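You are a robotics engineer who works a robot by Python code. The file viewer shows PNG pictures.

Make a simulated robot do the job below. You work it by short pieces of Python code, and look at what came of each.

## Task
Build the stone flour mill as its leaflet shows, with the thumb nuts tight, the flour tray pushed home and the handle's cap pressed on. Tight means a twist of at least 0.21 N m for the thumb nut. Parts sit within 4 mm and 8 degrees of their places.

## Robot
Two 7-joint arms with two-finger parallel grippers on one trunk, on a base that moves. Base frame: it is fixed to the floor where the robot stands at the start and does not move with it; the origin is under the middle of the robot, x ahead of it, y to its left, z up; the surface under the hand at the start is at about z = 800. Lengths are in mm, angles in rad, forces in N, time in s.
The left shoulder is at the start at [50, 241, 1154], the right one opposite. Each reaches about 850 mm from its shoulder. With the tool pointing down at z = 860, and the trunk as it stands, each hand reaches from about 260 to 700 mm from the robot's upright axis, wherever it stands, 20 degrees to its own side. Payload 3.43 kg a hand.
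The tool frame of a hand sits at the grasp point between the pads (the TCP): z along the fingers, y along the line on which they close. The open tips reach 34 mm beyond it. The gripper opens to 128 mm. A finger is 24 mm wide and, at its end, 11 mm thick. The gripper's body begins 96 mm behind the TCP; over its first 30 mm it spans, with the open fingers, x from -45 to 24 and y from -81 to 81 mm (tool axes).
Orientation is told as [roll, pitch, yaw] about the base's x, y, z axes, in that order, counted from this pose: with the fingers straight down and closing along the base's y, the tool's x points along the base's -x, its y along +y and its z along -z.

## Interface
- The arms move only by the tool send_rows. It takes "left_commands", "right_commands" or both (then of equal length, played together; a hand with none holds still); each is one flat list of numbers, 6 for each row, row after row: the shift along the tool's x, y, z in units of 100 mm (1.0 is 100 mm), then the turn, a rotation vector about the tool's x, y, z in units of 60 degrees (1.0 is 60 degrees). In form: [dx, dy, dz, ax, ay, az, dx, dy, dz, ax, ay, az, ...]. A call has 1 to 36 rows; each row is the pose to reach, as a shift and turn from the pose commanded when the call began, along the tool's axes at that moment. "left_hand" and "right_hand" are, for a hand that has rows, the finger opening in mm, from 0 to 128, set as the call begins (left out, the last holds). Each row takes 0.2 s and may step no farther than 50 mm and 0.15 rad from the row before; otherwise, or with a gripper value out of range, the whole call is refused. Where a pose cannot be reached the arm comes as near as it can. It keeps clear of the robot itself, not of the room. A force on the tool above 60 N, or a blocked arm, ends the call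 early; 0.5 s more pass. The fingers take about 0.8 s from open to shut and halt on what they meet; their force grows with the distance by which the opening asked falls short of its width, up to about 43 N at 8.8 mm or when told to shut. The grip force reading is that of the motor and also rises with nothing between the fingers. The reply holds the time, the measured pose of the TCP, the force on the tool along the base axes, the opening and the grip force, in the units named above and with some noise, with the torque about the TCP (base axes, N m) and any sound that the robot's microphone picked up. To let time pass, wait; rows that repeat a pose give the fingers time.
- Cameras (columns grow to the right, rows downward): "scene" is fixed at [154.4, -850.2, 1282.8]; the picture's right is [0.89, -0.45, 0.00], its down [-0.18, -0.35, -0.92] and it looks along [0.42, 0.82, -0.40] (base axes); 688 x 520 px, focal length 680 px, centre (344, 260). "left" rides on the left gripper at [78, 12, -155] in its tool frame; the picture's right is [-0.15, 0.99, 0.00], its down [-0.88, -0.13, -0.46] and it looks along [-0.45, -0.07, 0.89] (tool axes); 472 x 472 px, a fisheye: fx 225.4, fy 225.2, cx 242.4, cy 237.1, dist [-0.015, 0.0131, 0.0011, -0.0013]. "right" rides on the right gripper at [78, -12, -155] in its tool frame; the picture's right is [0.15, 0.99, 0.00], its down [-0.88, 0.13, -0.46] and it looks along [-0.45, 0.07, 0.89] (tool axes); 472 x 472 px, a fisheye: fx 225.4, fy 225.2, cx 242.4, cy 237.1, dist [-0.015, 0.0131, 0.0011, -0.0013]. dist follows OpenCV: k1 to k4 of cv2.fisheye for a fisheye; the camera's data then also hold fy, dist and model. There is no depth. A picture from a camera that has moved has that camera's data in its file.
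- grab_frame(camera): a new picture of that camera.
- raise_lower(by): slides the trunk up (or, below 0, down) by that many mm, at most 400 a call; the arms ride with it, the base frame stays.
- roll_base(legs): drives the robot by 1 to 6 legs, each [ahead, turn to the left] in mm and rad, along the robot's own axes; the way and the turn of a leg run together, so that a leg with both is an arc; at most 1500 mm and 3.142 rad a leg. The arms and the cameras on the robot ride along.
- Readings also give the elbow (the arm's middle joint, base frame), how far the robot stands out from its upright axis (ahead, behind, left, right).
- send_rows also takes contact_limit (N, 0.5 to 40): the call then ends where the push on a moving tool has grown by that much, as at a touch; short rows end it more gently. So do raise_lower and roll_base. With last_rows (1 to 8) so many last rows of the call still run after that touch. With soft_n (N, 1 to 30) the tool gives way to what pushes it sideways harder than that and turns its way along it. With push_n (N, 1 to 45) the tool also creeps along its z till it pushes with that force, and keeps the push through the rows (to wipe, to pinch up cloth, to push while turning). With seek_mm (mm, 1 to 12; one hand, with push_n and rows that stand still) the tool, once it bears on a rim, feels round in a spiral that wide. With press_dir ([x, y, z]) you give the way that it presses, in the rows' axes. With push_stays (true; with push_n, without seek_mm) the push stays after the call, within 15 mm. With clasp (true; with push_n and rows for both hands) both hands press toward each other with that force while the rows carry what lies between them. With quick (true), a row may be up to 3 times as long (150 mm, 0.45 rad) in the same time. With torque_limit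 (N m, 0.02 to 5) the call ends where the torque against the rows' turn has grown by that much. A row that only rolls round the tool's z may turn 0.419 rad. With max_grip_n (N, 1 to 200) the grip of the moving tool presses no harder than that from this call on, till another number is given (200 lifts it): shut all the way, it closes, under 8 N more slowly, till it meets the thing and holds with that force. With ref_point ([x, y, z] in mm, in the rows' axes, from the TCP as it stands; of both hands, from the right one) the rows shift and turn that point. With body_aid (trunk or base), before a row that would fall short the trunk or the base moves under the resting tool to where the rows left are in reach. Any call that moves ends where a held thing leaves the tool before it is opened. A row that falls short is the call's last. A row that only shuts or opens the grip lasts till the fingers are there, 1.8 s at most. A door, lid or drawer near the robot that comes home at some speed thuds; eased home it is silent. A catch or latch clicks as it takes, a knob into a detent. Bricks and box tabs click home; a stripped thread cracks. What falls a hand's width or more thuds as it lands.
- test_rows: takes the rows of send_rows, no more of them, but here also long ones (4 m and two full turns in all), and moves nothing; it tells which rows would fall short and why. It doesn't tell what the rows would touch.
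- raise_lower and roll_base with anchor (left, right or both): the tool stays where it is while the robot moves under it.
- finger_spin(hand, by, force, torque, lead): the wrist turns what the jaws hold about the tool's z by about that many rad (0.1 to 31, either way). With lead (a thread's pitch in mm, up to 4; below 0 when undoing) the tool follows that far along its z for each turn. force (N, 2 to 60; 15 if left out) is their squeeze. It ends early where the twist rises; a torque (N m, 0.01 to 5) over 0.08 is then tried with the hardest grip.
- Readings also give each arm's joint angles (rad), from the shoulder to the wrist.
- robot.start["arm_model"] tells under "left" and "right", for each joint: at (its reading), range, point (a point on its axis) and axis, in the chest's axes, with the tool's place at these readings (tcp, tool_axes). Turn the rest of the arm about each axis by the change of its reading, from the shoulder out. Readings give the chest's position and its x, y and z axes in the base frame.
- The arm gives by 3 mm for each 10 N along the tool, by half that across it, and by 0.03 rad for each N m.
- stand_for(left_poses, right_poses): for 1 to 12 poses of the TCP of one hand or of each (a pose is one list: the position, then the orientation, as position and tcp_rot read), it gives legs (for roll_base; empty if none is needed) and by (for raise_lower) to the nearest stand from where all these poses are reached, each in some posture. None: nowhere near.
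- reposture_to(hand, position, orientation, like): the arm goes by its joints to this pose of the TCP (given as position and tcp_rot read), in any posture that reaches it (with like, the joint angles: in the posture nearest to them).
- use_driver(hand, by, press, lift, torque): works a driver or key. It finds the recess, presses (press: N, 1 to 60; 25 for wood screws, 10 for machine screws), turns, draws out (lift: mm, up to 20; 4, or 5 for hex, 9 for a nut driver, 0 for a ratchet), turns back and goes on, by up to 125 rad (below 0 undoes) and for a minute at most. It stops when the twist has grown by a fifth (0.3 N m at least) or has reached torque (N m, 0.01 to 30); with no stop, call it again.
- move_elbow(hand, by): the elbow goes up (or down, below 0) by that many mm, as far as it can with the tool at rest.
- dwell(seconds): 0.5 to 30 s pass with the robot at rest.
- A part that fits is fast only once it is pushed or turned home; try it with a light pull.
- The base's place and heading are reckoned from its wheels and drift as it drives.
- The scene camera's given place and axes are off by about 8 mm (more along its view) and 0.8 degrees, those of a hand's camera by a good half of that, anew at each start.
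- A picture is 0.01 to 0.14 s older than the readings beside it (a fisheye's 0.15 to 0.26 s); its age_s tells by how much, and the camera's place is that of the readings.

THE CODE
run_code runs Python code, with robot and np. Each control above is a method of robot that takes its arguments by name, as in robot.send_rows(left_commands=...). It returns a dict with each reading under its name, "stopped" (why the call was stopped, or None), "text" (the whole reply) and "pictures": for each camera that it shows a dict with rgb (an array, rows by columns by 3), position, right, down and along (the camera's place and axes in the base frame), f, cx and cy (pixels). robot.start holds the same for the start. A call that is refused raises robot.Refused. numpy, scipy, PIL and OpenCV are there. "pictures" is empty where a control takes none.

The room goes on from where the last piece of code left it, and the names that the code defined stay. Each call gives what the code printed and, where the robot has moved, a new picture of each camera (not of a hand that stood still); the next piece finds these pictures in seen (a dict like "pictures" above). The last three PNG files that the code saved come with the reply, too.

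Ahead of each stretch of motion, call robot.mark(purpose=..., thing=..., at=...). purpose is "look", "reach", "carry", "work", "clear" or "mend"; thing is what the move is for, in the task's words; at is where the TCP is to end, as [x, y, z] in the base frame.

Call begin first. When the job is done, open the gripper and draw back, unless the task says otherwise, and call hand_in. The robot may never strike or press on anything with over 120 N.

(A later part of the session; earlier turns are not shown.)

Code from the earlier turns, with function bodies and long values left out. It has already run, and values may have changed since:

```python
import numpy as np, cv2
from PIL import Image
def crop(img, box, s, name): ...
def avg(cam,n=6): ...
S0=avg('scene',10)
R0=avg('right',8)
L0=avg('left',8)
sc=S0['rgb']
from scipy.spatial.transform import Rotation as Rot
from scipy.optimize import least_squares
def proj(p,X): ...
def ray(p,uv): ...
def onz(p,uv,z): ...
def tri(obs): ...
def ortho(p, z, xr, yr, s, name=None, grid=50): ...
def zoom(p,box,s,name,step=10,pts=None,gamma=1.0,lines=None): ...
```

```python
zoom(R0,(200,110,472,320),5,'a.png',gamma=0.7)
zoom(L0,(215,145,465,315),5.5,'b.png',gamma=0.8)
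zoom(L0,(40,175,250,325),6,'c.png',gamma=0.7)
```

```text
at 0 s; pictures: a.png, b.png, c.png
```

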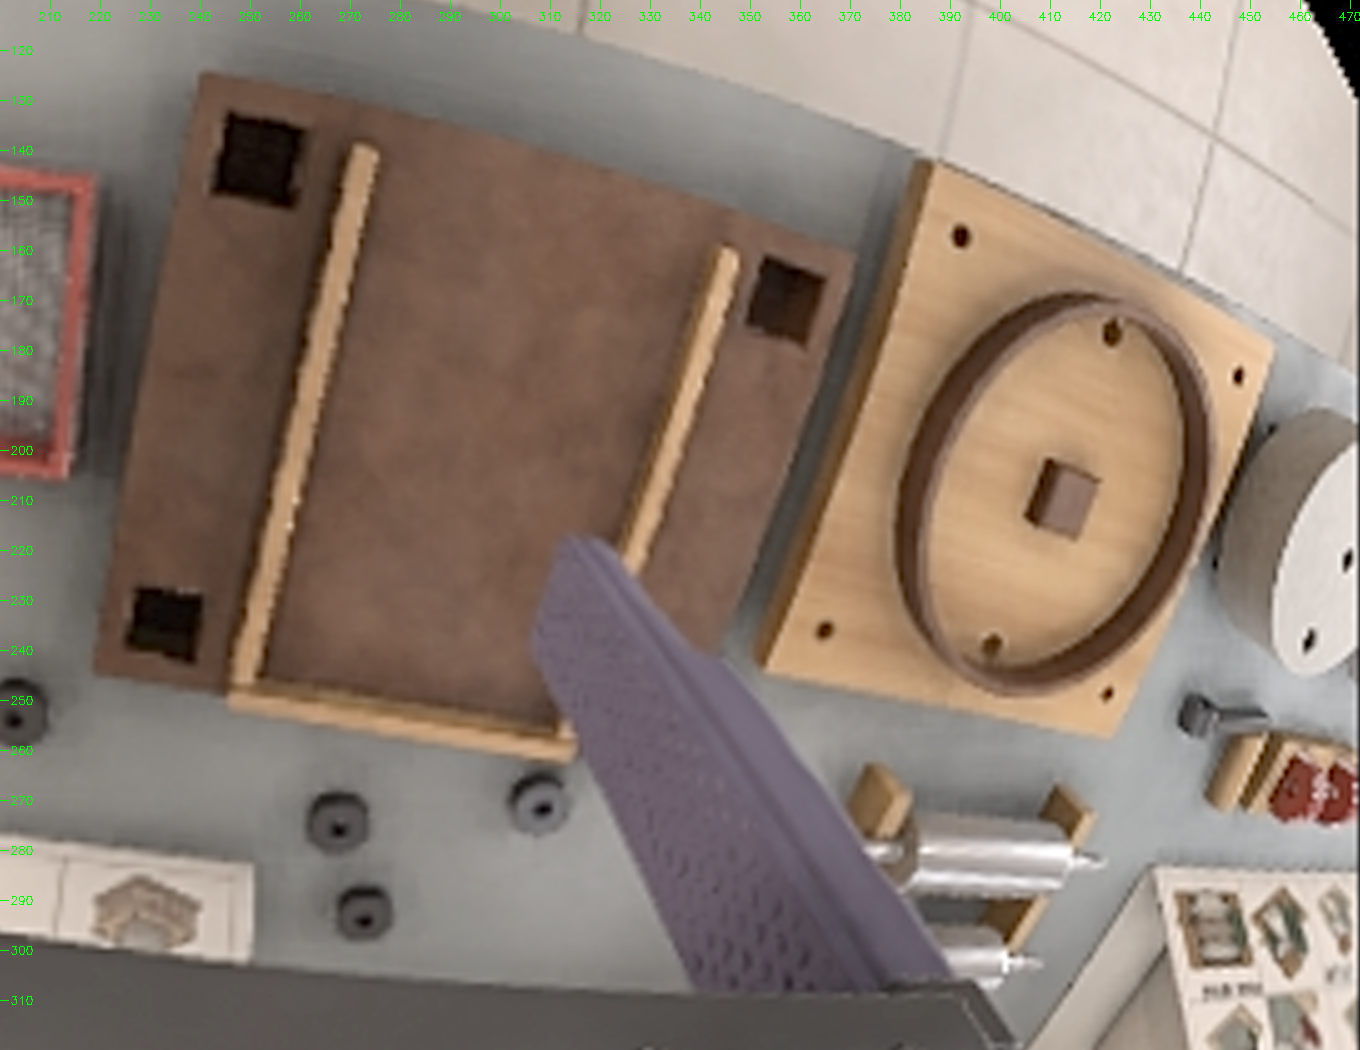

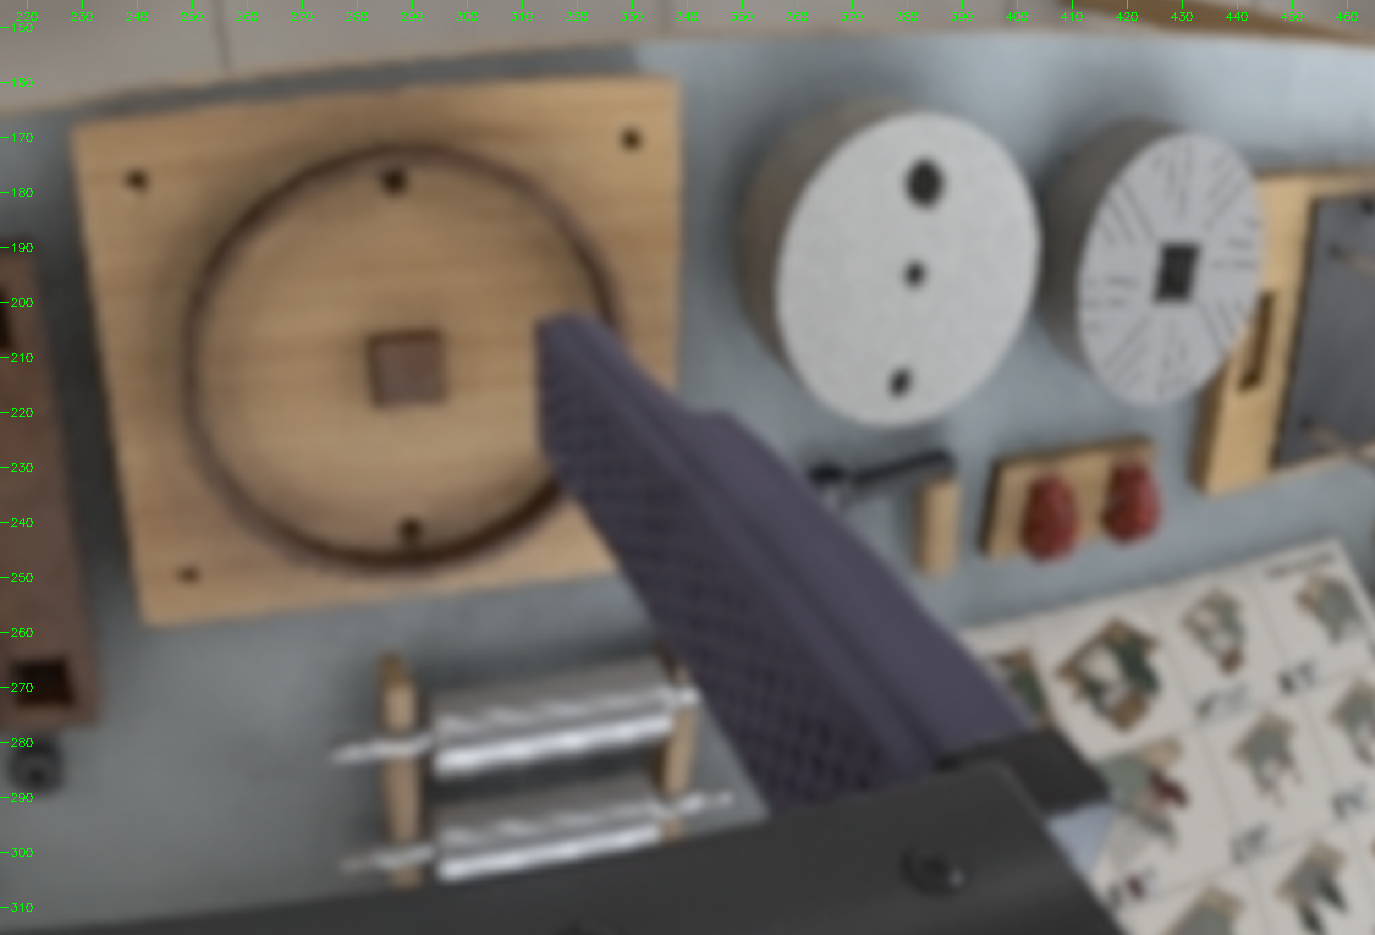

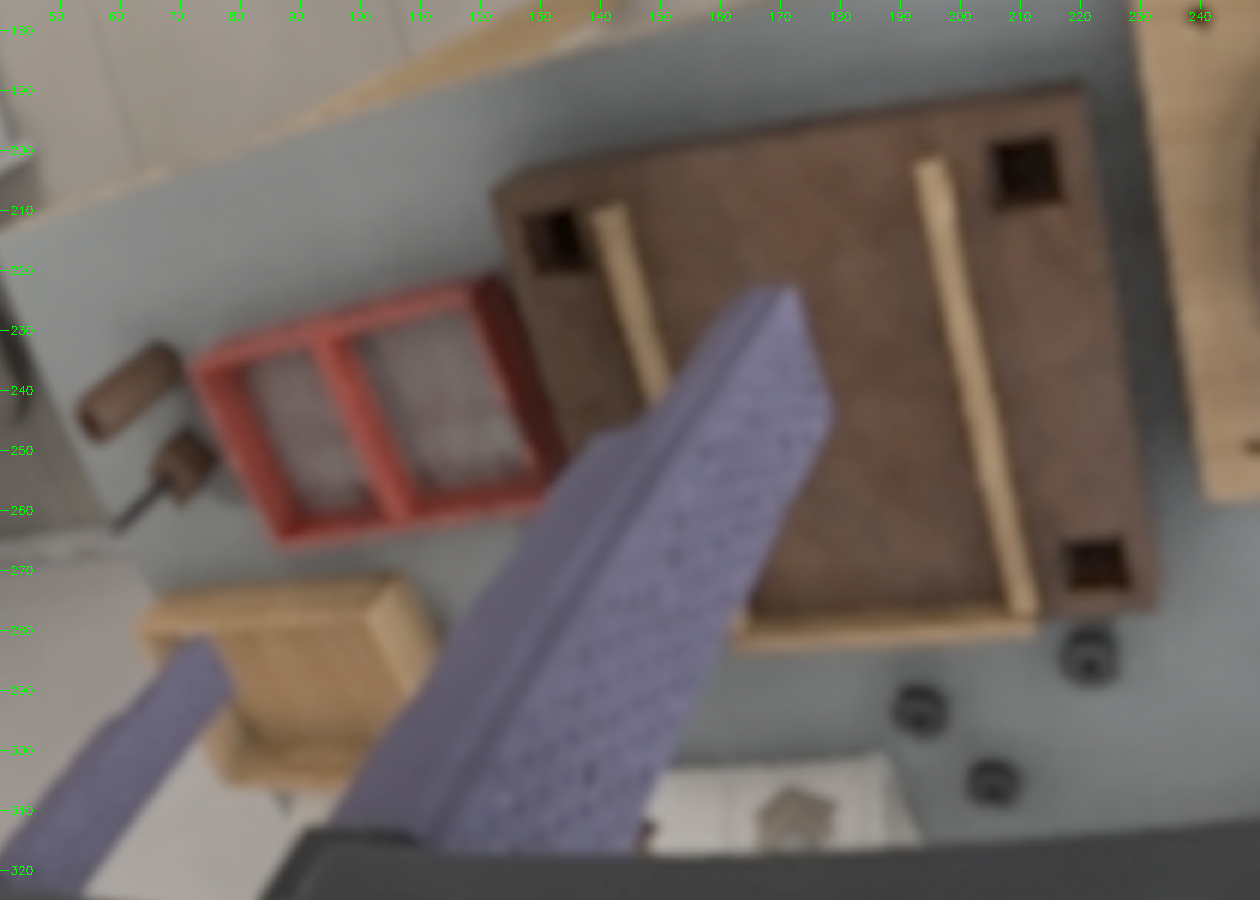

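```python
V={}   # views: name -> (cam, picture)
V['S0']=('scene',S0); V['R0']=('right',R0); V['L0']=('left',L0)
OBS=[]
def add(view,**kw):
    for k,uv in kw.items():
        OBS[:]=[o for o in OBS if not(o[0]==view and o[1]==k)]
        OBS.append((view,k,np.array(uv[:2],float),uv[2] if len(uv)>2 else 0.4))
add('S0',D_nr=(150.5,270.3),D_fr=(255.3,251.2),D_nl=(129.3,231.2),F_f=(231.5,233.5),Rf=(126,196.8),Rc=(146.3,194),Rh=(171.3,190.8),Bc=(135.5,174.5),
 N1=(342,267.2),N2=(381.2,284.6),N3=(402,272.6),N4=(412.6,330.8),B_nr=(213.2,353),B_fr=(376.6,315.2),B_nl=(171.4,277.6),B_fl=(308.4,252.8),
 S_nr=(228.4,339.6),S_fr=(351,311.8),S_fl=(297.6,259.8),S_nl=(191.6,280.8))
add('R0',D_nr=(392.2,157.4),D_fr=(365,236),D_nl=(447.6,185.2),D_fl=(421.4,248.8),F_n=(422.4,176.6),F_f=(398.4,239),Rh=(461.8,238),Rc=(469.6,222),
 N1=(308.4,271.8),N2=(267.8,275.8),N3=(273,294),N4=(202.8,253.8),B_nr=(240.2,124.2),B_fr=(218.8,244.4),B_nl=(371,161),S_nr=(251.6,142),S_fr=(233,234.8),S_nl=(357,170))
add('L0',D_nr=(239.9,177.7),D_fr=(249.2,249.5),D_nl=(329.7,170.3),F_n=(286.6,177.9),F_f=(289.5,241.4),Rf=(383.2,178.3),Rc=(381.4,194.8),Rh=(378.6,214.5),Bc=(428.8,194.6),
 N1=(221.8,285.7),N2=(193.2,294.3),N3=(205.3,306.5),S_nl=(211.2,203.8),S_fl=(222.7,269.3),S_nr=(132.7,215),B_fl=(233,276.3))
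CAL={'scene':np.zeros(6),'left':np.zeros(6),'right':np.zeros(6)}
def corr(cam,p,c=None,e=None):
    c=CAL[cam] if c is None else c
    A=np.stack([p['right'],p['down'],p['along']],1)
    U,_,Vt=np.linalg.svd(A); A=U@Vt
    q=dict(p); q['position']=p['position']+A@c[:3]
    A2=A@Rot.from_rotvec(c[3:]).as_matrix()
    if e is not None:
        q['position']=q['position']+e[:3]; A2=Rot.from_rotvec(e[3:]).as_matrix()@A2
    q['right'],q['down'],q['along']=A2.T
    return q
PTS={}; VERR={}
def BA(extra=None,verbose=True):
    names=sorted({o[1] for o in OBS if sum(1 for q in OBS if q[1]==o[1])>=2 or o[1] in PTS})
    obs=[o for o in OBS if o[1] in names]
    views=sorted({o[0] for o in obs if V[o[0]][0]!='scene'})
    X0=[PTS[n] if n in PTS else tri([(corr(*V[o[0]]),o[2]) for o in obs if o[1]==n])[0] for n in names]
    x0=np.concatenate([CAL['scene'],CAL['left'],CAL['right'],np.zeros(6*len(views)),np.ravel(X0)])
    byv={v:[o for o in obs if o[0]==v] for v in {o[0] for o in obs}}
    idx={n:i for i,n in enumerate(names)}
    def un(x):
        C={'scene':x[:6],'left':x[6:12],'right':x[12:18]}
        E={v:x[18+6*i:24+6*i] for i,v in enumerate(views)}
        return C,E,x[18+6*len(views):].reshape(-1,3)
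    def f(x,raw=False):
        C,E,X=un(x); r=[]; out={}
        for v,os in byv.items():
            cam,p=V[v]; q=corr(cam,p,C[cam],E.get(v))
            d=proj(q,X[[idx[o[1]] for o in os]])-np.array([o[2] for o in os])
            out[v]={o[1]:np.round(dd,1).tolist() for o,dd in zip(os,d)}
            r.append((d/np.array([o[3] for o in os])[:,None]).ravel())
        if raw: return out
        r.append(C['scene']/np.array([5,5,9,.009,.009,.009]))
        for k in('left','right'): r.append(C[k]/np.array([3,3,4,.005,.005,.005]))
        for v in views: r.append(E[v]/np.array(V[v][1].get('sig',[.4,.4,.4,.001,.001,.001])))
        if extra: r.append(np.array(extra(dict(zip(names,X)),C),float))
        return np.concatenate(r)
    s=least_squares(f,x0,x_scale='jac',loss='soft_l1',f_scale=2)
    C,E,X=un(s.x); CAL.update({k:v.copy() for k,v in C.items()}); VERR.update(E); PTS.update(dict(zip(names,X)))
    cov=np.linalg.pinv(s.jac.T@s.jac); sd=np.sqrt(np.diag(cov))
    if verbose:
        print('cost',s.cost,len(s.fun))
        for i,k in enumerate(('scene','left','right')): print(k,np.round(C[k][:3],1),np.round(np.degrees(C[k][3:]),2),'sd',np.round(sd[6*i:6*i+3],1),np.round(np.degrees(sd[6*i+3:6*i+6]),2))
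        sdp=sd[18+6*len(views):].reshape(-1,3)
        for n,x,e in zip(names,X,sdp): print(n,np.round(x,1),np.round(e,1))
        for v,d in f(s.x,True).items():
            bad={k:e for k,e in d.items() if np.hypot(*e)>0.7}
            if bad: print(v,bad)
def ex0(P,C):
    r=[]
    for grp in (['D_nr','D_fr','D_nl','D_fl','F_n','F_f'],['N1','N2','N3','N4'],['B_nr','B_fr','B_nl','B_fl','S_nr','S_fr','S_nl','S_fl'],['Rf','Rc','Rh']):
        z=np.array([P[g][2] for g in grp]); r+=list((z-z.mean())/0.3)
    return r
BA(ex0)
```

```text
Traceback (most recent call last):
  File "code6", line 69, in <module>
    BA(ex0)
    ~~^^^^^
  File "code6", line 53, in BA
    s=least_squares(f,x0,x_scale='jac',loss='soft_l1',f_scale=2)
  File "code6", line 51, in f
    if extra: r.append(np.array(extra(dict(zip(names,X)),C),float))
                                ~~~~~^^^^^^^^^^^^^^^^^^^^^^
  File "code6", line 67, in ex0
    z=np.array([P[g][2] for g in grp]); r+=list((z-z.mean())/0.3)
                ~^^^
KeyError: 'D_fl'
at 0 s; pictures: none, as the robot has not moved
```

```python
def ex0(P,C):
    r=[]
    for grp in (['D_nr','D_fr','D_nl','D_fl','F_n','F_f'],['N1','N2','N3','N4'],['B_nr','B_fr','B_nl','B_fl','S_nr','S_fr','S_nl','S_fl'],['Rf','Rc','Rh']):
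        z=np.array([P[g][2] for g in grp if g in P]); r+=list((z-z.mean())/0.3)
    return r
BA(ex0)
```

```text
cost 13.330363357557232 156
scene [ 1.9  1.2 11.5] [ 0.15 -0.15  0.69] sd [3.6 3.6 7.6] [0.13 0.19 0.14]
left [ 0.5 -2.3 -2. ] [ 0.3  -0.12  0.2 ] sd [2.7 2.6 3.1] [0.23 0.23 0.2 ]
right [-1.5  1.4 -0.4] [-0.14 -0.31 -0.21] sd [2.4 2.4 2.8] [0.22 0.19 0.18]
B_fl [585.1 130.7 834.3] [3.8 3.1 4.2]
B_fr [ 575.8 -118.3  834.2] [3.6 2.9 4.2]
B_nl [355.4 141.  834.3] [2.8 3.1 4.2]
B_nr [ 345.7 -109.3  834.3] [2.6 2.6 4.2]
Bc [413.3 692.5 853.4] [4.2 9.5 5.3]
D_fr [510.1 184.4 832.9] [3.4 3.2 4.4]
D_nl [338.9 389.7 832.8] [3.1 4.6 4.4]
D_nr [333.4 189.3 832.9] [2.8 3.1 4.3]
F_f [501.8 284.7 832.9] [3.5 3.8 4.4]
F_n [346.7 289.3 832.9] [3.  3.8 4.4]
N1 [627.8  89.9 814.6] [4.1 3.  4.5]
N2 [650.8  -1.5 814.7] [4.2 2.9 4.5]
N3 [704.   22.5 814.6] [4.6 3.  4.5]
N4 [ 615.  -150.4  814.7] [3.8 3.1 4.5]
Rc [400.6 517.2 858.7] [3.5 6.2 4.6]
Rf [360.4 519.7 858.7] [3.4 6.2 4.6]
Rh [450.6 513.2 858.7] [3.8 6.2 4.6]
S_fl [556.9 109.8 834.5] [3.6 3.1 4.2]
S_fr [549.6 -92.9 834.3] [3.4 2.8 4.2]
S_nl [380.5 115.9 834.2] [2.8 2.9 4.2]
S_nr [373.2 -85.8 834.2] [2.6 2.6 4.2]
at 0 s; pictures: none, as the robot has not moved
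```

```python
def cv(v):
    cam,p=V[v]; return corr(cam,p,None,VERR.get(v))
S=cv('S0'); R=cv('R0'); L=cv('L0')
def vert(p,uv,xy):
    # height on the vertical through xy that the pixel sees
    d=ray(p,uv); t=((np.array(xy[:2])-p['position'][:2])@d[:2])/(d[:2]@d[:2]); return (p['position']+d*t)[2]
print('base bottom',vert(S,(215.3,374),PTS['B_nr']),vert(S,(376.3,335),PTS['B_fr']))
c=onz(S,(138.7,278.8),833);print('deck corner',c,vert(S,(139.5,287),c))
for uv in [(273.3,253.5),(115,231.2),(231.7,211.3)]: print(onz(S,uv,833))
for uv in [(110.3,199),(182.3,190.5),(146,183.3),(135,205.3)]: q=onz(S,uv,858.7);print('runner',q,np.linalg.norm(q-PTS['Rc']))
for uv in [(103,178),(168,171.5)]: q=onz(S,uv,853.4);print('bed',q,np.linalg.norm(q-PTS['Bc']))
q=onz(S,(135,205.3),858.7); print('runner bottom',vert(S,(136.5,225.5),q))
ortho(L,858,(300,520),(420,800),3.5,'a.png')
ortho(R,833,(290,560),(150,440),4,'b.png')
zoom(S0,(240,320,660,520),3.3,'c.png',step=20,gamma=0.8);
```

```text
base bottom 803.5233536655824 802.6203479601357
deck corner [309.82030043 165.19552527 833.        ] 818.8880878554266
[532.97996672 159.14496961 833.        ]
[314.90209874 400.40428201 833.        ]
[540.77815744 402.15866481 833.        ]
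runner [330.31020708 519.81510527 858.7       ] 70.35585014354743
runner [471.18608521 504.79676027 858.7       ] 71.65646605550612
runner [416.43559567 593.72181581 858.7       ] 78.09569083855675
runner [365.71019606 455.55043356 858.7       ] 70.88576871458555
bed [344.33792952 700.47470048 853.4       ] 69.40086713596811
bed [484.16335896 681.07129039 853.4       ] 71.79929274029767
runner bottom 817.4112519376777
at 0 s; pictures: a.png, b.png, c.png
```

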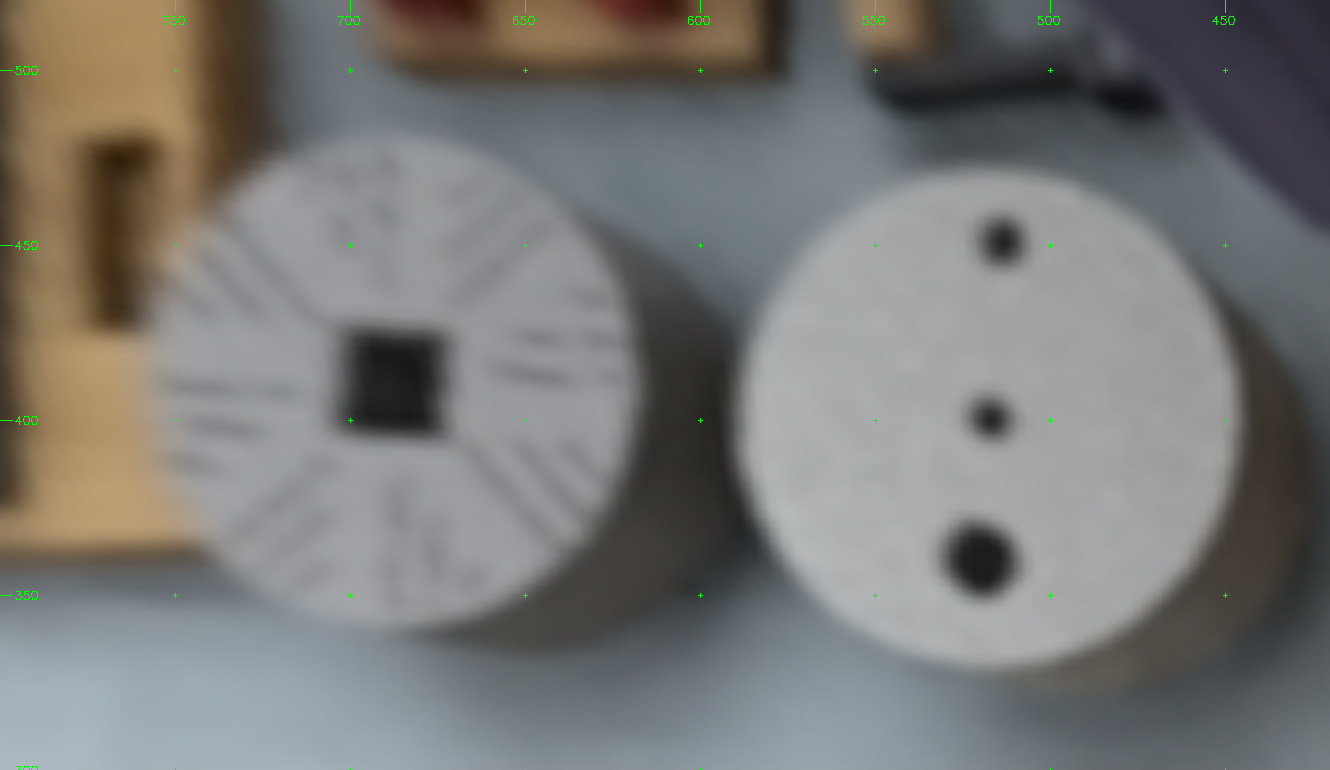

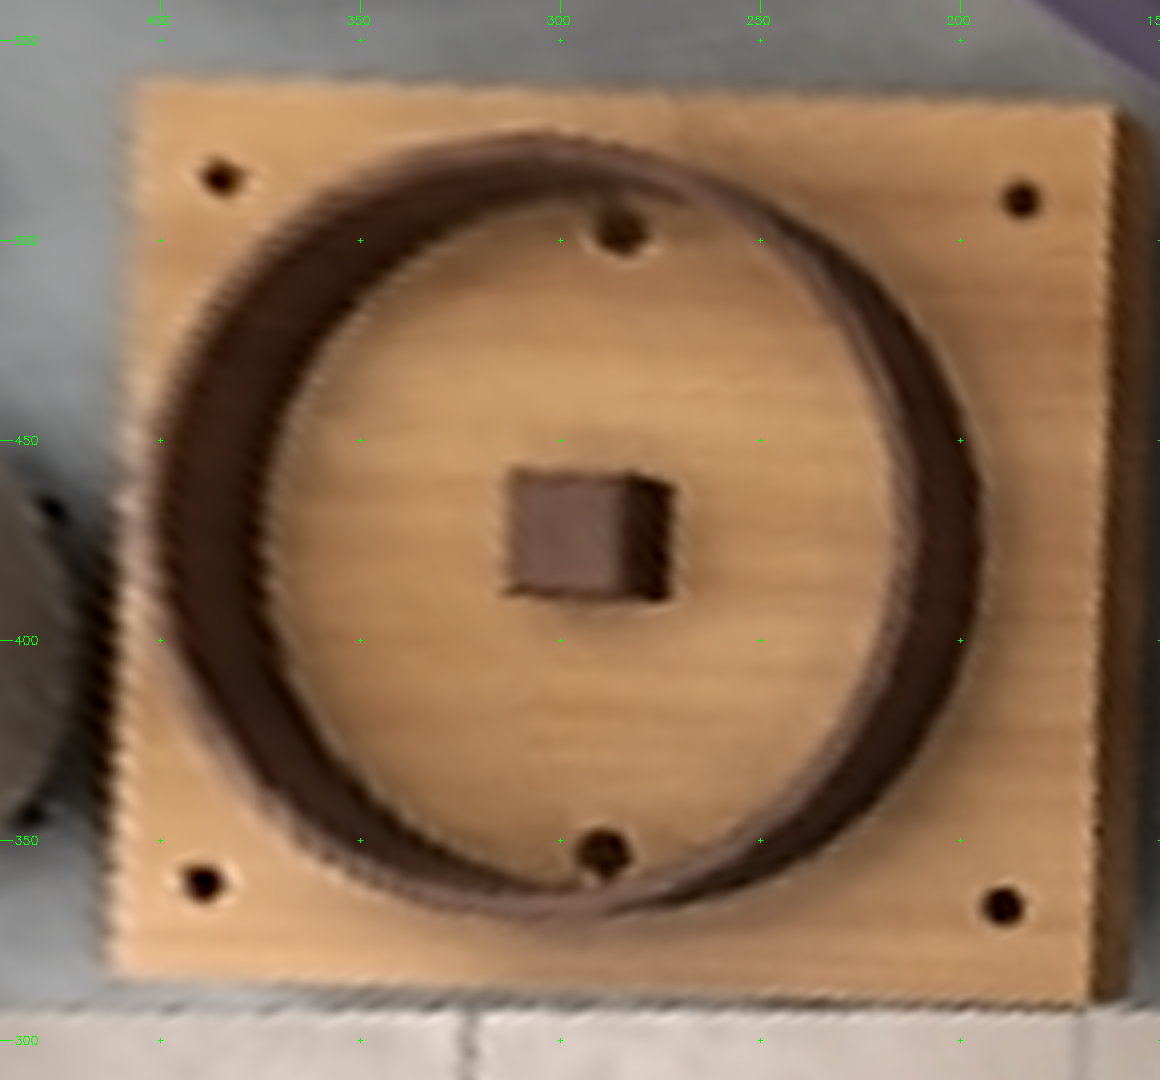

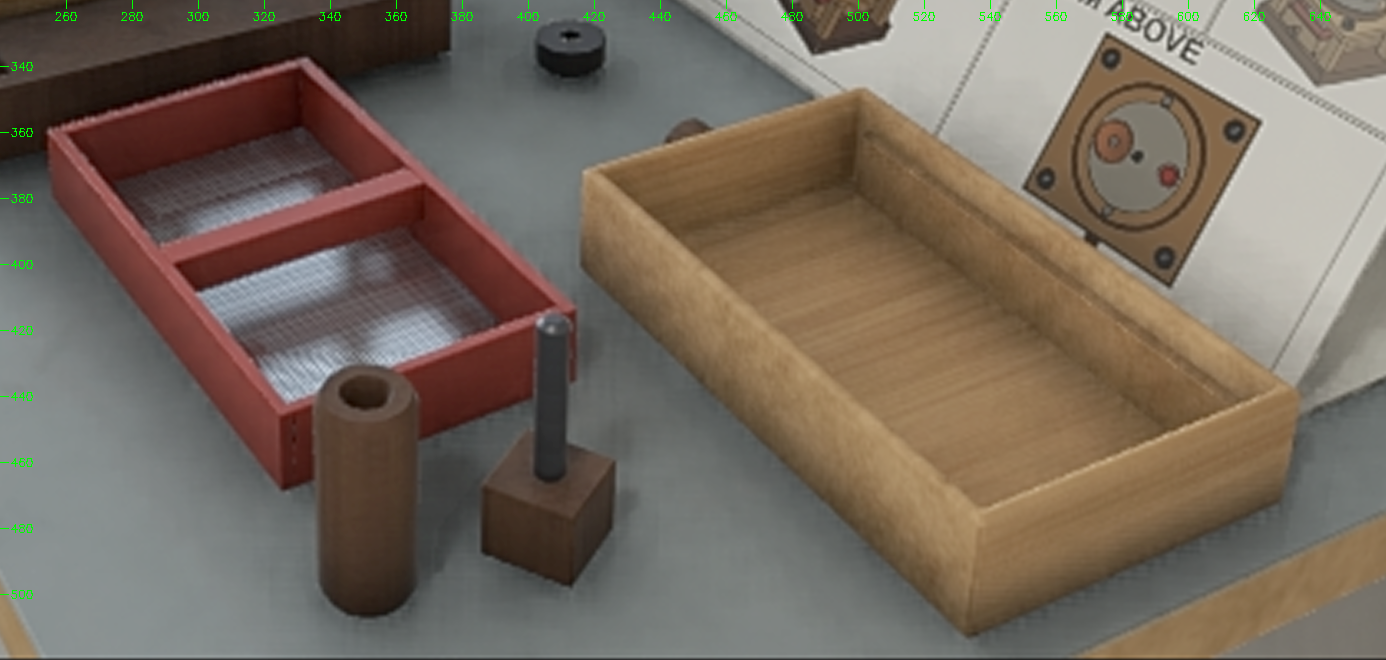

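```python
zoom(L0,(0,0,300,200),4,'a.png',step=20)
zoom(R0,(180,0,420,130),5,'b.png',step=20)
zoom(R0,(55,120,235,300),7,'c.png',gamma=0.8)
c=onz(S,(423,268),800); print('rack corner',c, vert(S,(424,256.5),c))
for z in (818,820,822):
    print(z,[np.round(onz(S,uv,z),1) for uv in [(384.5,227.5),(369,218.3),(354.5,209.2),(340.8,201.2),(422.7,245.3),(404.5,235)]])
for uv,top,st in [((384.5,227.5),(384.8,179.8),(387.3,158.5)),((369,218.3),(369,171.7),(371.3,151.3)),((354.5,209.2),(354.5,164.3),(356.6,145)),((340.8,201.2),(340.8,157.5),(342.9,138.9))]:
    c=onz(S,uv,820); print(c,vert(S,top,c),vert(S,st,c+[13,13,0]))
c=onz(S,(422.7,245.3),820); print('pin top',vert(S,(424,193.5),c))
```

```text
rack corner [763.12060893  48.95806206 800.        ] 821.5211276991552
818 [array([780.6, 210.4, 818. ]), array([779.8, 270.1, 818. ]), array([780.5, 332.8, 818. ]), array([779.4, 393.1, 818. ]), array([794.7,  99.3, 818. ]), array([793.1, 158.3, 818. ])]
820 [array([777.9, 205.8, 820. ]), array([777.1, 265.3, 820. ]), array([777.8, 327.7, 820. ]), array([776.7, 387.7, 820. ]), array([792. ,  95.2, 820. ]), array([790.4, 153.9, 820. ])]
822 [array([775.2, 201.3, 822. ]), array([774.4, 260.4, 822. ]), array([775.1, 322.6, 822. ]), array([774. , 382.3, 822. ]), array([789.2,  91.1, 822. ]), array([787.6, 149.6, 822. ])]
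[777.86702036 205.84829647 820.        ] 914.1940401306268 949.8209937909273
[777.10923939 265.26109308 820.        ] 914.9967759198362 950.420027345669
[777.79280381 327.72945696 820.        ] 914.6110930001303 949.4021289092309
[776.67072088 387.7255014  820.        ] 914.8964555197149 949.6429304545152
pin top 916.3674464083559
at 0 s; pictures: a.png, b.png, c.png
```

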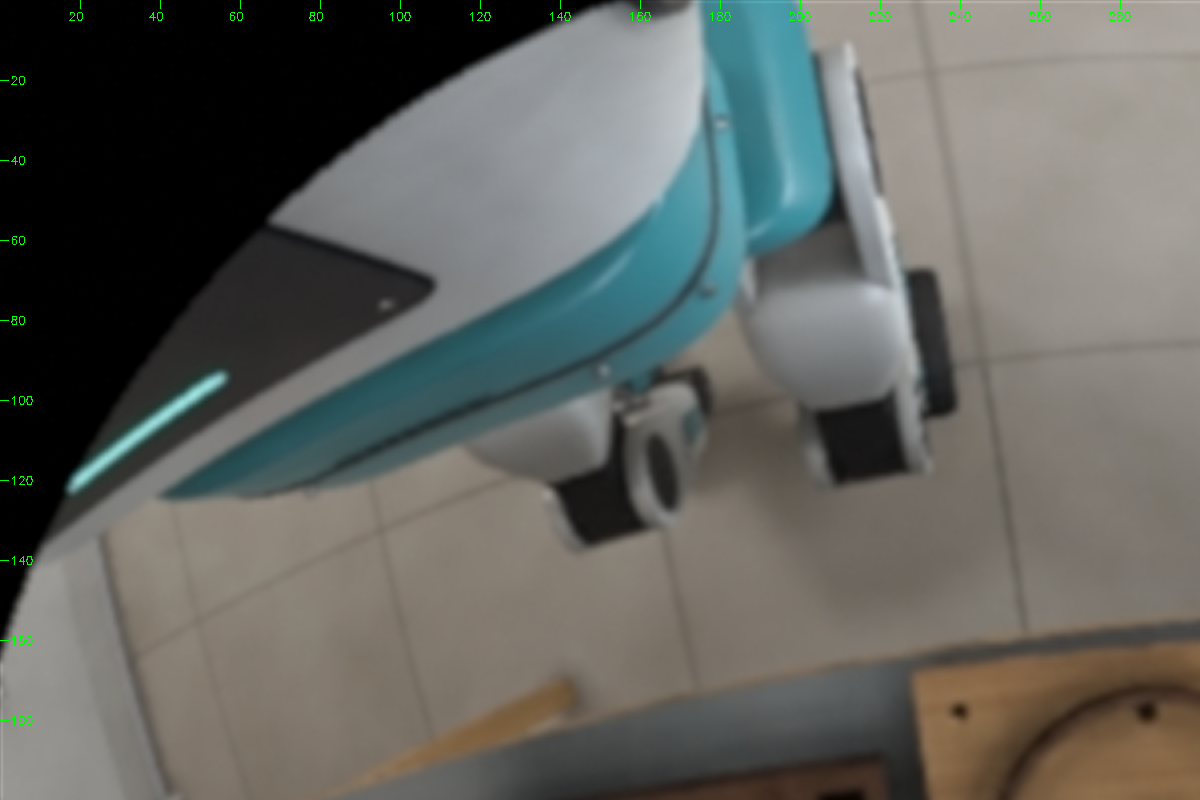

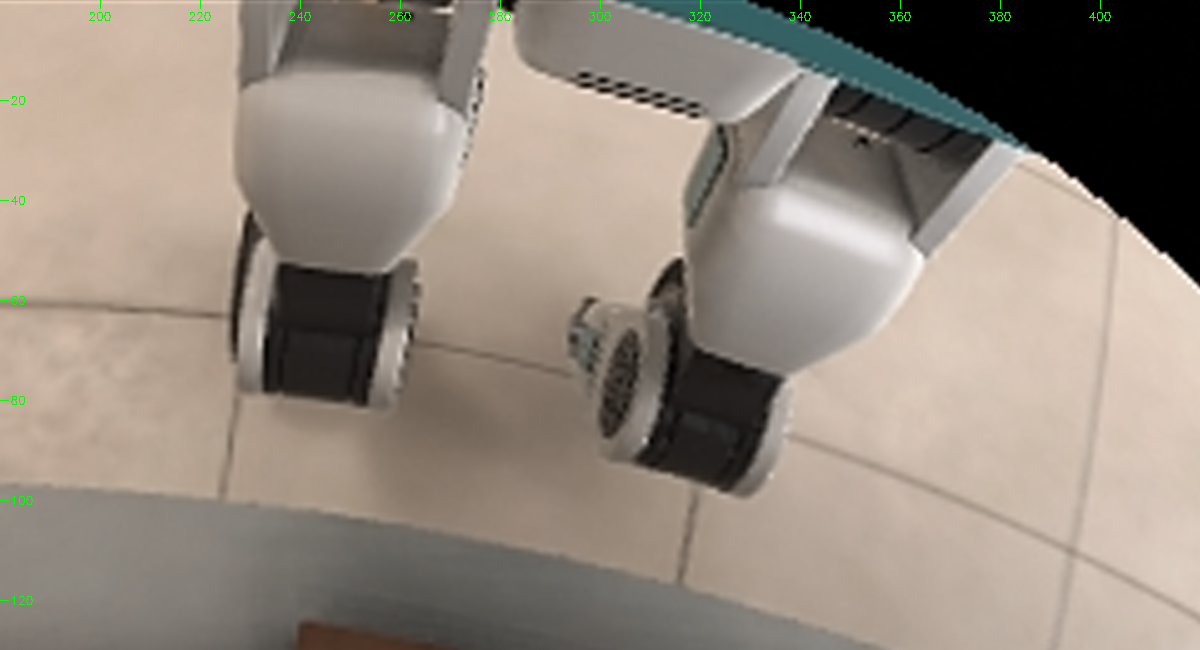

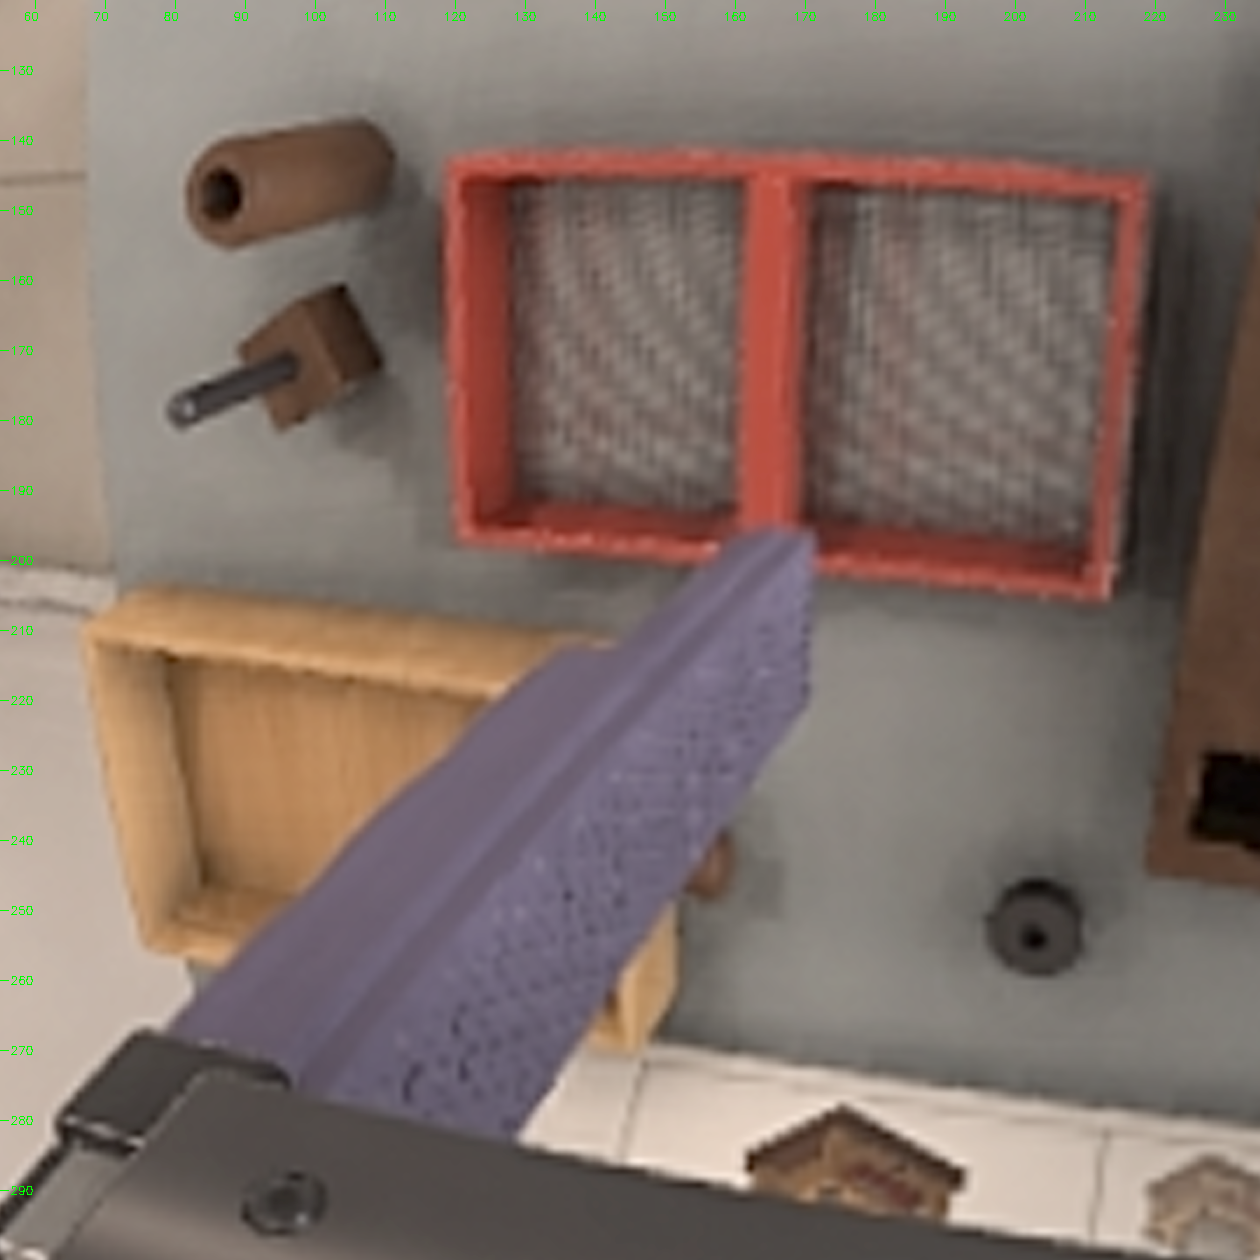

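```python
add('S0',V_nl=(254.5,359.7),V_fl=(333,337.3),V_fr=(414.8,414),V_nr=(325.2,445.2),T_nl=(416.7,372.1),T_fl=(501.5,346.7),T_fr=(633.9,438.8),T_nr=(536,476.4),G=(350.6,438.5),SP=(407.9,417.3),
    K1=(385.8,467),K2=(413.9,475.5),K3=(426.7,459.4),K4=(399.7,450.9))
add('R0',V_nr=(118.4,142.9),V_nl=(219.6,145),V_fl=(213.9,205.9),V_fr=(120.3,197.6),T_nr=(66.6,209.1),T_fr=(75.6,255.9),T_fl=(146,270.3),G=(86.6,147.6),SP=(81.3,178.6),
    K1=(98.6,162.9),K2=(89,170),K3=(94.9,181.7),K4=(104.6,174.1))
GROUPS=[['D_nr','D_fr','D_nl','D_fl','F_n','F_f'],['N1','N2','N3','N4'],['B_nr','B_fr','B_nl','B_fl','S_nr','S_fr','S_nl','S_fl'],['Rf','Rc','Rh'],['V_nl','V_fl','V_fr','V_nr'],['T_nl','T_fl','T_fr','T_nr'],['K1','K2','K3','K4']]
def ex0(P,C):
    r=[]
    for grp in GROUPS:
        z=np.array([P[g][2] for g in grp if g in P])
        if len(z)>1: r+=list((z-z.mean())/0.3)
    return r
BA(ex0)
S=cv('S0'); R=cv('R0'); L=cv('L0')
print('Tnl',onz(S,(416.7,372.1),PTS['T_nr'][2]))
print('bottoms',vert(S,(533.6,513),PTS['T_nr']),vert(S,(325.8,468.3),PTS['V_nr']),vert(S,(413,497.5),PTS['K2']))
d=ray(S,(13,300)); 
for y in(-200,-150,-100): print('belly',S['position']+d*(y-S['position'][1])/d[1])
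print('knee',tri([(R,(329,98)),(L,(229,118))]),tri([(R,(257,81)),(L,(166,131))]))

AM=robot.start['arm_model']
def fk(side,q,allp=False):
    m=AM[side]; Rm=np.eye(3); t=np.zeros(3); pts=[]; ax=[]
    for i in range(7):
        a=np.array(m['axis'][i]); a=a/np.linalg.norm(a); p=np.array(m['point'][i])
        pts.append(Rm@p+t); ax.append(Rm@a)
        Ri=Rot.from_rotvec(a*(q[i]-m['at'][i])).as_matrix()
        t=Rm@(p-Ri@p)+t; Rm=Rm@Ri
    P=Rm@np.array(m['tcp'])+t; T=Rm@np.array(m['tool_axes']).T
    return (P,T,np.array(pts),np.array(ax)) if allp else (P,T)
T0=np.diag([-1.,1,-1])
def rpy2R(r): return Rot.from_euler('xyz',r).as_matrix()@T0
def R2rpy(T): return Rot.from_matrix(T@T0).as_euler('xyz')
def ik(side,P,T,q0,stand=(0,0,0,1154)):
    Rb=Rot.from_euler('z',stand[2]).as_matrix(); Pc=Rb.T@(np.array(P,float)-[stand[0],stand[1],stand[3]]); Tc=Rb.T@T
    rg=np.array(AM[side]['range']); q0=np.clip(q0,rg[:,0]+.031,rg[:,1]-.031)
    def f(q):
        p,t=fk(side,q); return np.concatenate([(p-Pc),Rot.from_matrix(t@Tc.T).as_rotvec()*300,(q-q0)*1.0])
    s=least_squares(f,q0,bounds=(rg[:,0]+.03,rg[:,1]-.03))
    p,t,pts,_=fk(side,s.x,True)
    return s.x,np.linalg.norm(s.fun[:6]),Rb@pts[3]+[stand[0],stand[1],stand[3]]
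print(robot.stand_for(left_poses=[[790,220,950,0,0,0],[790,400,950,0,0,0],[373,-86,900,0,0,0],[550,-93,900,0,0,0],[380,116,900,0,0,0]]))
```

```text
cost 28.008239006519304 219
scene [ 0.2  2.4 13.8] [ 0.3  -0.12  0.67] sd [3.5 3.6 7.8] [0.11 0.18 0.13]
left [ 0.7 -1.8 -2.8] [ 0.32 -0.06  0.21] sd [2.7 2.6 3.2] [0.23 0.23 0.19]
right [-2.   1.6 -0. ] [-0.17 -0.08 -0.2 ] sd [2.5 2.3 2.8] [0.19 0.16 0.17]
B_fl [584.6 131.9 835.7] [3.8 3.1 4.3]
B_fr [ 575.1 -116.8  835.6] [3.5 2.9 4.3]
B_nl [355.2 141.7 835.7] [2.7 3.1 4.3]
B_nr [ 345.6 -108.3  835.6] [2.5 2.6 4.3]
Bc [412.9 692.  856.1] [4.1 9.4 5.2]
D_fr [509.6 185.2 834.6] [3.4 3.2 4.4]
D_nl [338.8 390.3 834.5] [3.1 4.6 4.4]
D_nr [333.2 189.9 834.6] [2.7 3.1 4.4]
F_f [501.4 285.5 834.7] [3.5 3.8 4.4]
F_n [346.5 289.9 834.6] [2.9 3.8 4.4]
G [ 398.2 -378.2  870.8] [2.7 4.1 4. ]
K1 [ 434.7 -382.3  826.4] [2.8 4.2 4.3]
K2 [ 451.6 -406.4  826.7] [2.9 4.4 4.3]
K3 [ 475.7 -392.3  826.6] [3.  4.3 4.3]
K4 [ 459.  -368.   826.4] [2.9 4.2 4.3]
N1 [627.1  91.1 816.2] [4.  3.  4.5]
N2 [ 6.500e+02 -3.000e-01  8.163e+02] [4.1 2.8 4.5]
N3 [703.1  23.8 816.2] [4.6 3.  4.5]
N4 [ 614.1 -148.9  816.2] [3.8 3.  4.5]
Rc [400.2 517.3 861. ] [3.5 6.2 4.6]
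Rf [360.2 519.7 861. ] [3.4 6.3 4.6]
Rh [450.1 513.4 861. ] [3.7 6.2 4.6]
SP [ 455.4 -386.8  880.5] [2.9 4.3 3.9]
S_fl [556.3 111.  835.9] [3.6 3.  4.3]
S_fr [548.9 -91.6 835.6] [3.4 2.8 4.3]
S_nl [380.3 116.7 835.6] [2.7 2.8 4.3]
S_nr [373.  -84.7 835.6] [2.6 2.6 4.3]
T_fl [ 664.3 -273.5  841.6] [4.1 3.8 4.2]
T_fr [ 664.5 -477.6  841.7] [4.2 5.2 4.2]
T_nr [ 540.5 -474.8  841.9] [3.4 5.  4.2]
V_fl [ 499.  -134.7  830. ] [3.  2.9 4.3]
V_fr [ 503.4 -327.2  830.1] [3.1 3.9 4.3]
V_nl [ 387.9 -138.2  830. ] [2.6 2.8 4.3]
V_nr [ 394.3 -329.8  830.3] [2.7 3.8 4.3]
L0 {'S_fl': [0.4, -0.6]}
R0 {'V_nl': [-0.4, 0.6]}
Tnl [ 539.86327562 -273.33253162  841.89677415]
bottoms 799.1653347263226 801.2164094182888 800.0657074709252
belly [ 141.62607921 -200.          998.33984951]
belly [ 140.19758146 -150.          976.71522056]
belly [ 138.76908372 -100.          955.0905916 ]
knee (array([174.85566215, 169.16904811, 438.67853833]), [array([-0. , -0.2]), array([0.1, 0.2])]) (array([171.73953419, -83.85983134, 425.258993  ]), [array([-0.1, -0.3]), array([0.2, 0.2])])
{'stopped': None, 'text': 'legs: [[0.0, 1.326], [309.2, 0.0], [0.0, -2.374]]\nby: 0.0', 'legs': [[0.0, 1.326], [309.2, 0.0], [0.0, -2.374]], 'by': 0.0, 'pictures': {}}
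at 0 s; pictures: scene
```

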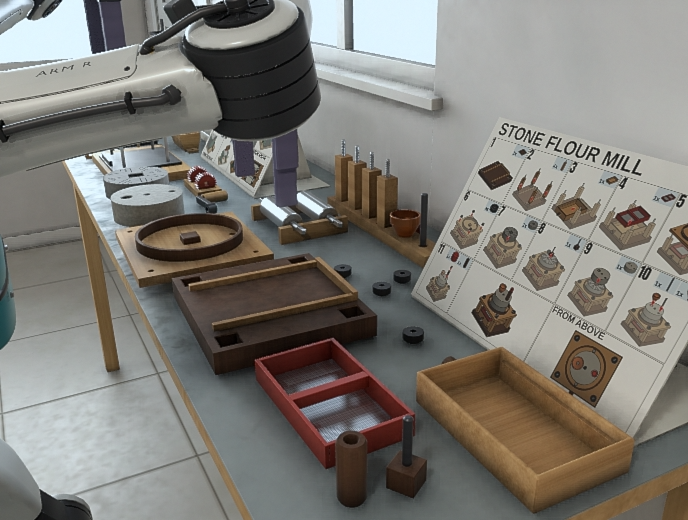

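```python
g=robot.grab_frame(camera='left'); print(g.keys()); print(g['text'])
def TT(yaw=0,pitch=0,roll=0): return rpy2R(np.radians([roll,pitch,yaw]))
qL=np.array(robot.start['left_joint angles']); qR=np.array(robot.start['right_joint angles'])
st=(120,0,0,1154)
for nm,P,T in [('p1',(790,219,900),TT(0,-15)),('p4',(790,401,900),TT(0,-15)),('p4up',(780,401,1000),TT(0,-15)),('fr',(549,-92,905),TT(-2,-15)),('nr',(373,-85,905),TT(-92,-15)),('nl',(380,117,905),TT(-92,-15)),('fl',(556,111,905),TT(-2,-15)),('N3',(703,24,836),TT(-30,0)),('bed',(413,650,870),TT(0,0)),('bed',(465,-30,990),TT(0,0))]:
    q,e,el=ik('left',P,T,qL,st); print(nm,np.round(q,2),round(e,1),np.round(el))
def toolcam(side,p,P,T):
    q=dict(p); q['position']=T.T@(p['position']-P)
    for k in('right','down','along'): q[k]=T.T@p[k]
    return q
for side in('left','right'):
    p=robot.start['pictures'][side]; P=np.array(robot.start[side+'_position']); T=rpy2R(robot.start[side+'_tcp_rot'])
    q=toolcam(side,p,P,T); print(side,[np.round(q[k],4) for k in('position','right','down','along')])
```

```text
dict_keys(['stopped', 'text', 'taken', 'pictures'])
taken
p1 [ 1.57  0.43 -1.67  0.96 -1.65  1.26 -2.59] 0.0 [ 460.  352. 1152.]
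p4 [ 1.56  0.68 -1.65  0.83 -1.57  1.23 -2.97] 7.0 [ 424.  420. 1149.]
p4up [ 1.72  0.7  -1.61  0.86 -1.57  1.42 -2.97] 5.0 [ 417.  425. 1191.]
fr [ 1.63 -0.04 -1.7   1.57 -1.77  1.45 -1.54] 0.0 [ 479.  208. 1170.]
nr [ 1.54  0.12 -1.62  2.11 -1.73  1.3  -2.74] 0.0 [ 480.  258. 1144.]
nl [ 2.25  0.51 -2.4   2.48 -1.57  0.63 -2.97] 27.4 [ 395.  381. 1317.]
fl [ 1.56  0.63 -1.63  2.05 -1.87  1.48 -1.73] 0.0 [ 433.  407. 1149.]
N3 [ 1.47 -0.01 -1.71  0.76 -1.54  1.4  -2.89] 0.0 [ 478.  217. 1121.]
bed [ 0.49  1.86 -0.94  1.78 -1.57  1.1  -2.97] 73.7 [ 146.  543. 1224.]
bed [ 1.76  0.16 -1.52  1.82 -1.37  1.6  -1.48] 0.0 [ 474.  270. 1212.]
left [array([  76.0641,    9.7241, -154.324 ]), array([-0.146 ,  0.9892,  0.0012]), array([-0.8798, -0.1293, -0.4577]), array([-0.4526, -0.0678,  0.8891])]
right [array([  77.39  ,   -9.3449, -155.0645]), array([0.1493, 0.9888, 0.0014]), array([-0.8804,  0.1336, -0.4548]), array([-0.45  ,  0.0666,  0.8906])]
at 0 s; pictures: none, as the robot has not moved
```

```python
ps=[robot.grab_frame(camera='left')['pictures']['left'] for i in range(5)]
for p in ps: print(p['position'],p['along'])
print('table back',onz(S,(312,153),800),onz(S,(436,231),800))
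def onx(p,uv,x):
    d=ray(p,uv); return p['position']+d*(x-p['position'][0])/d[0]
for x in (850,880,910): print(x,'sill',onx(S,(432,110),x),onx(S,(432,98),x),onx(S,(443,108),x),'leaflet top',onx(S,(499.5,117),x))
print('leaflet foot',onz(S,(411.5,294),803))
def TL(yaw,lean,ldir):
    # yaw of the hand, then lean so that the fingers point toward heading ldir
    a=np.radians(ldir); ax=np.array([np.sin(a),-np.cos(a),0])
    return Rot.from_rotvec(ax*np.radians(lean)).as_matrix()@TT(yaw)
for yaw,lean in [(0,25),(180,15)]:
  print(yaw,lean)
  for nm,P,dy in [('p1',(790,219,900),0),('p4',(790,401,900),0),('p4up',(780,401,1000),0)]+[(n,P,d) for n,P in [('fr',(549,-92,905)),('nr',(373,-85,905)),('nl',(380,117,905)),('fl',(556,111,905))] for d in(-92,-2,88)]:
    T=Rot.from_euler('z',dy,degrees=True).as_matrix()@TL(yaw,lean,0)
    q0=qL.copy(); q0[6]=-1.7+np.radians(yaw+dy)
    q,e,el=ik('left',P,T,q0,st); print(nm,dy,np.round(q,2),round(e,1),np.round(el))
zoom(S0,(280,0,520,260),4,'a.png',step=20);
```

```text
[ 238.6  209.2 1309.5] [ 0.4516 -0.0683 -0.8896]
[ 238.6  209.2 1309.5] [ 0.4516 -0.0683 -0.8896]
[ 238.6  209.2 1309.5] [ 0.4516 -0.0683 -0.8896]
[ 238.6  209.2 1309.5] [ 0.4516 -0.0683 -0.8896]
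[ 238.6  209.2 1309.5] [ 0.4516 -0.0683 -0.8896]
table back [931.00950789 874.54493815 800.        ] [885.67174882 192.40114274 800.        ]
850 sill [ 850.          170.34088568 1043.21384208] [ 850.          171.79746027 1064.01734065] [ 850.         137.1254395 1052.0801254] leaflet top [ 850.          -13.40711675 1062.52016698]
880 sill [ 880.          214.25932631 1033.13320269] [ 880.          215.77922184 1054.84108125] [ 880.          179.59992181 1042.38492547] leaflet top [ 880.           22.52333975 1053.2788217 ]
910 sill [ 910.          258.17776695 1023.0525633 ] [ 910.          259.7609834  1045.66482184] [ 910.          222.07440412 1032.68972553] leaflet top [ 910.           58.45379624 1044.03747642]
leaflet foot [689.24913161 -28.12465891 803.        ]
0 25
p1 0 [ 1.56  0.56 -1.69  1.22 -1.83  1.12 -2.39] 0.0 [ 444.  388. 1149.]
p4 0 [ 1.52  0.82 -1.62  1.07 -1.68  1.06 -2.86] 0.0 [ 396.  454. 1141.]
p4up 0 [ 1.69  0.85 -1.57  1.12 -1.66  1.26 -2.86] 0.0 [ 388.  461. 1179.]
fr -92 [ 1.87  0.17 -2.03  1.85 -1.57  0.67 -2.97] 55.1 [ 467.  277. 1237.]
fr -2 [ 1.63 -0.05 -1.73  1.7  -1.96  1.47 -1.38] 0.0 [ 478.  206. 1170.]
fr 88 [ 1.48 -0.37 -1.57  0.96 -1.78  1.94 -0.3 ] 12.7 [ 451.  110. 1129.]
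nr -92 [ 1.37  0.25 -1.54  2.22 -1.89  1.26 -2.78] 0.0 [ 469.  300. 1093.]
nr -2 [ 1.65 -0.25 -1.72  2.09 -1.91  1.68 -0.82] 0.0 [ 464.  144. 1174.]
nr 88 [ 1.46 -0.37 -1.61  1.53 -1.54  1.98  0.33] 3.8 [ 450.  110. 1122.]
nl -92 [ 2.25  0.57 -2.54  2.48 -1.73  0.41 -2.97] 40.8 [ 389.  399. 1308.]
nl -2 [ 1.79  0.29 -1.89  2.48 -1.91  1.53 -0.94] 55.2 [ 466.  313. 1213.]
nl 88 [ 1.63  0.24 -1.74  2.22 -1.47  1.82  0.38] 0.0 [ 475.  297. 1168.]
fl -92 [ 2.19  0.51 -2.54  2.2  -1.78  0.35 -2.97] 87.6 [ 404.  382. 1302.]
fl -2 [ 1.53  0.65 -1.66  2.19 -2.1   1.48 -1.6 ] 0.0 [ 429.  413. 1142.]
fl 88 [ 1.65  0.24 -1.78  1.63 -1.6   1.8  -0.24] 0.0 [ 475.  296. 1174.]
180 15
p1 0 [ 1.57  0.43 -1.67  0.96 -1.65  1.26  0.55] 0.0 [ 460.  352. 1152.]
p4 0 [ 1.54  0.65 -1.63  0.75 -1.56  1.25  0.11] 0.0 [ 429.  413. 1146.]
p4up 0 [ 1.72  0.68 -1.6   0.81 -1.56  1.43  0.13] 0.0 [ 421.  420. 1191.]
fr -92 [ 1.52  0.13 -1.58  1.53 -1.57  1.3  -0.22] 0.0 [ 480.  261. 1138.]
fr -2 [ 1.63 -0.04 -1.7   1.57 -1.77  1.44  1.6 ] 0.0 [ 479.  208. 1171.]
fr 88 [ 1.64 -0.29 -1.75  1.07 -1.48  1.68  2.88] 0.0 [ 461.  132. 1171.]
nr -92 [ 1.46  0.12 -1.57  2.11 -1.77  1.38  0.39] 0.0 [ 478.  258. 1120.]
nr -2 [ 1.64 -0.17 -1.67  2.04 -1.78  1.59  2.18] 0.0 [ 472.  169. 1172.]
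nr 88 [ 2.37 -0.37 -2.12  1.75 -0.64  1.01  2.97] 42.4 [ 375.  113. 1349.]
nl -92 [ 1.49  0.91 -1.59  2.48 -1.63  1.3  -0.04] 10.1 [ 374.  475. 1138.]
nl -2 [ 1.68  0.5  -1.76  2.48 -1.8   1.53  1.97] 33.1 [ 451.  372. 1182.]
nl 88 [ 2.61 -0.18 -2.42  2.32 -0.77  0.62  2.97] 0.0 [ 337.  172. 1407.]
fl -92 [ 1.47  0.74 -1.51  1.87 -1.52  1.35 -0.49] 0.0 [ 412.  435. 1131.]
fl -2 [ 1.56  0.63 -1.63  2.05 -1.87  1.47  1.41] 0.0 [ 433.  407. 1150.]
fl 88 [ 1.63  0.37 -1.71  1.72 -1.6   1.7   2.87] 0.0 [ 466.  335. 1168.]
at 0 s; pictures: a.png
```

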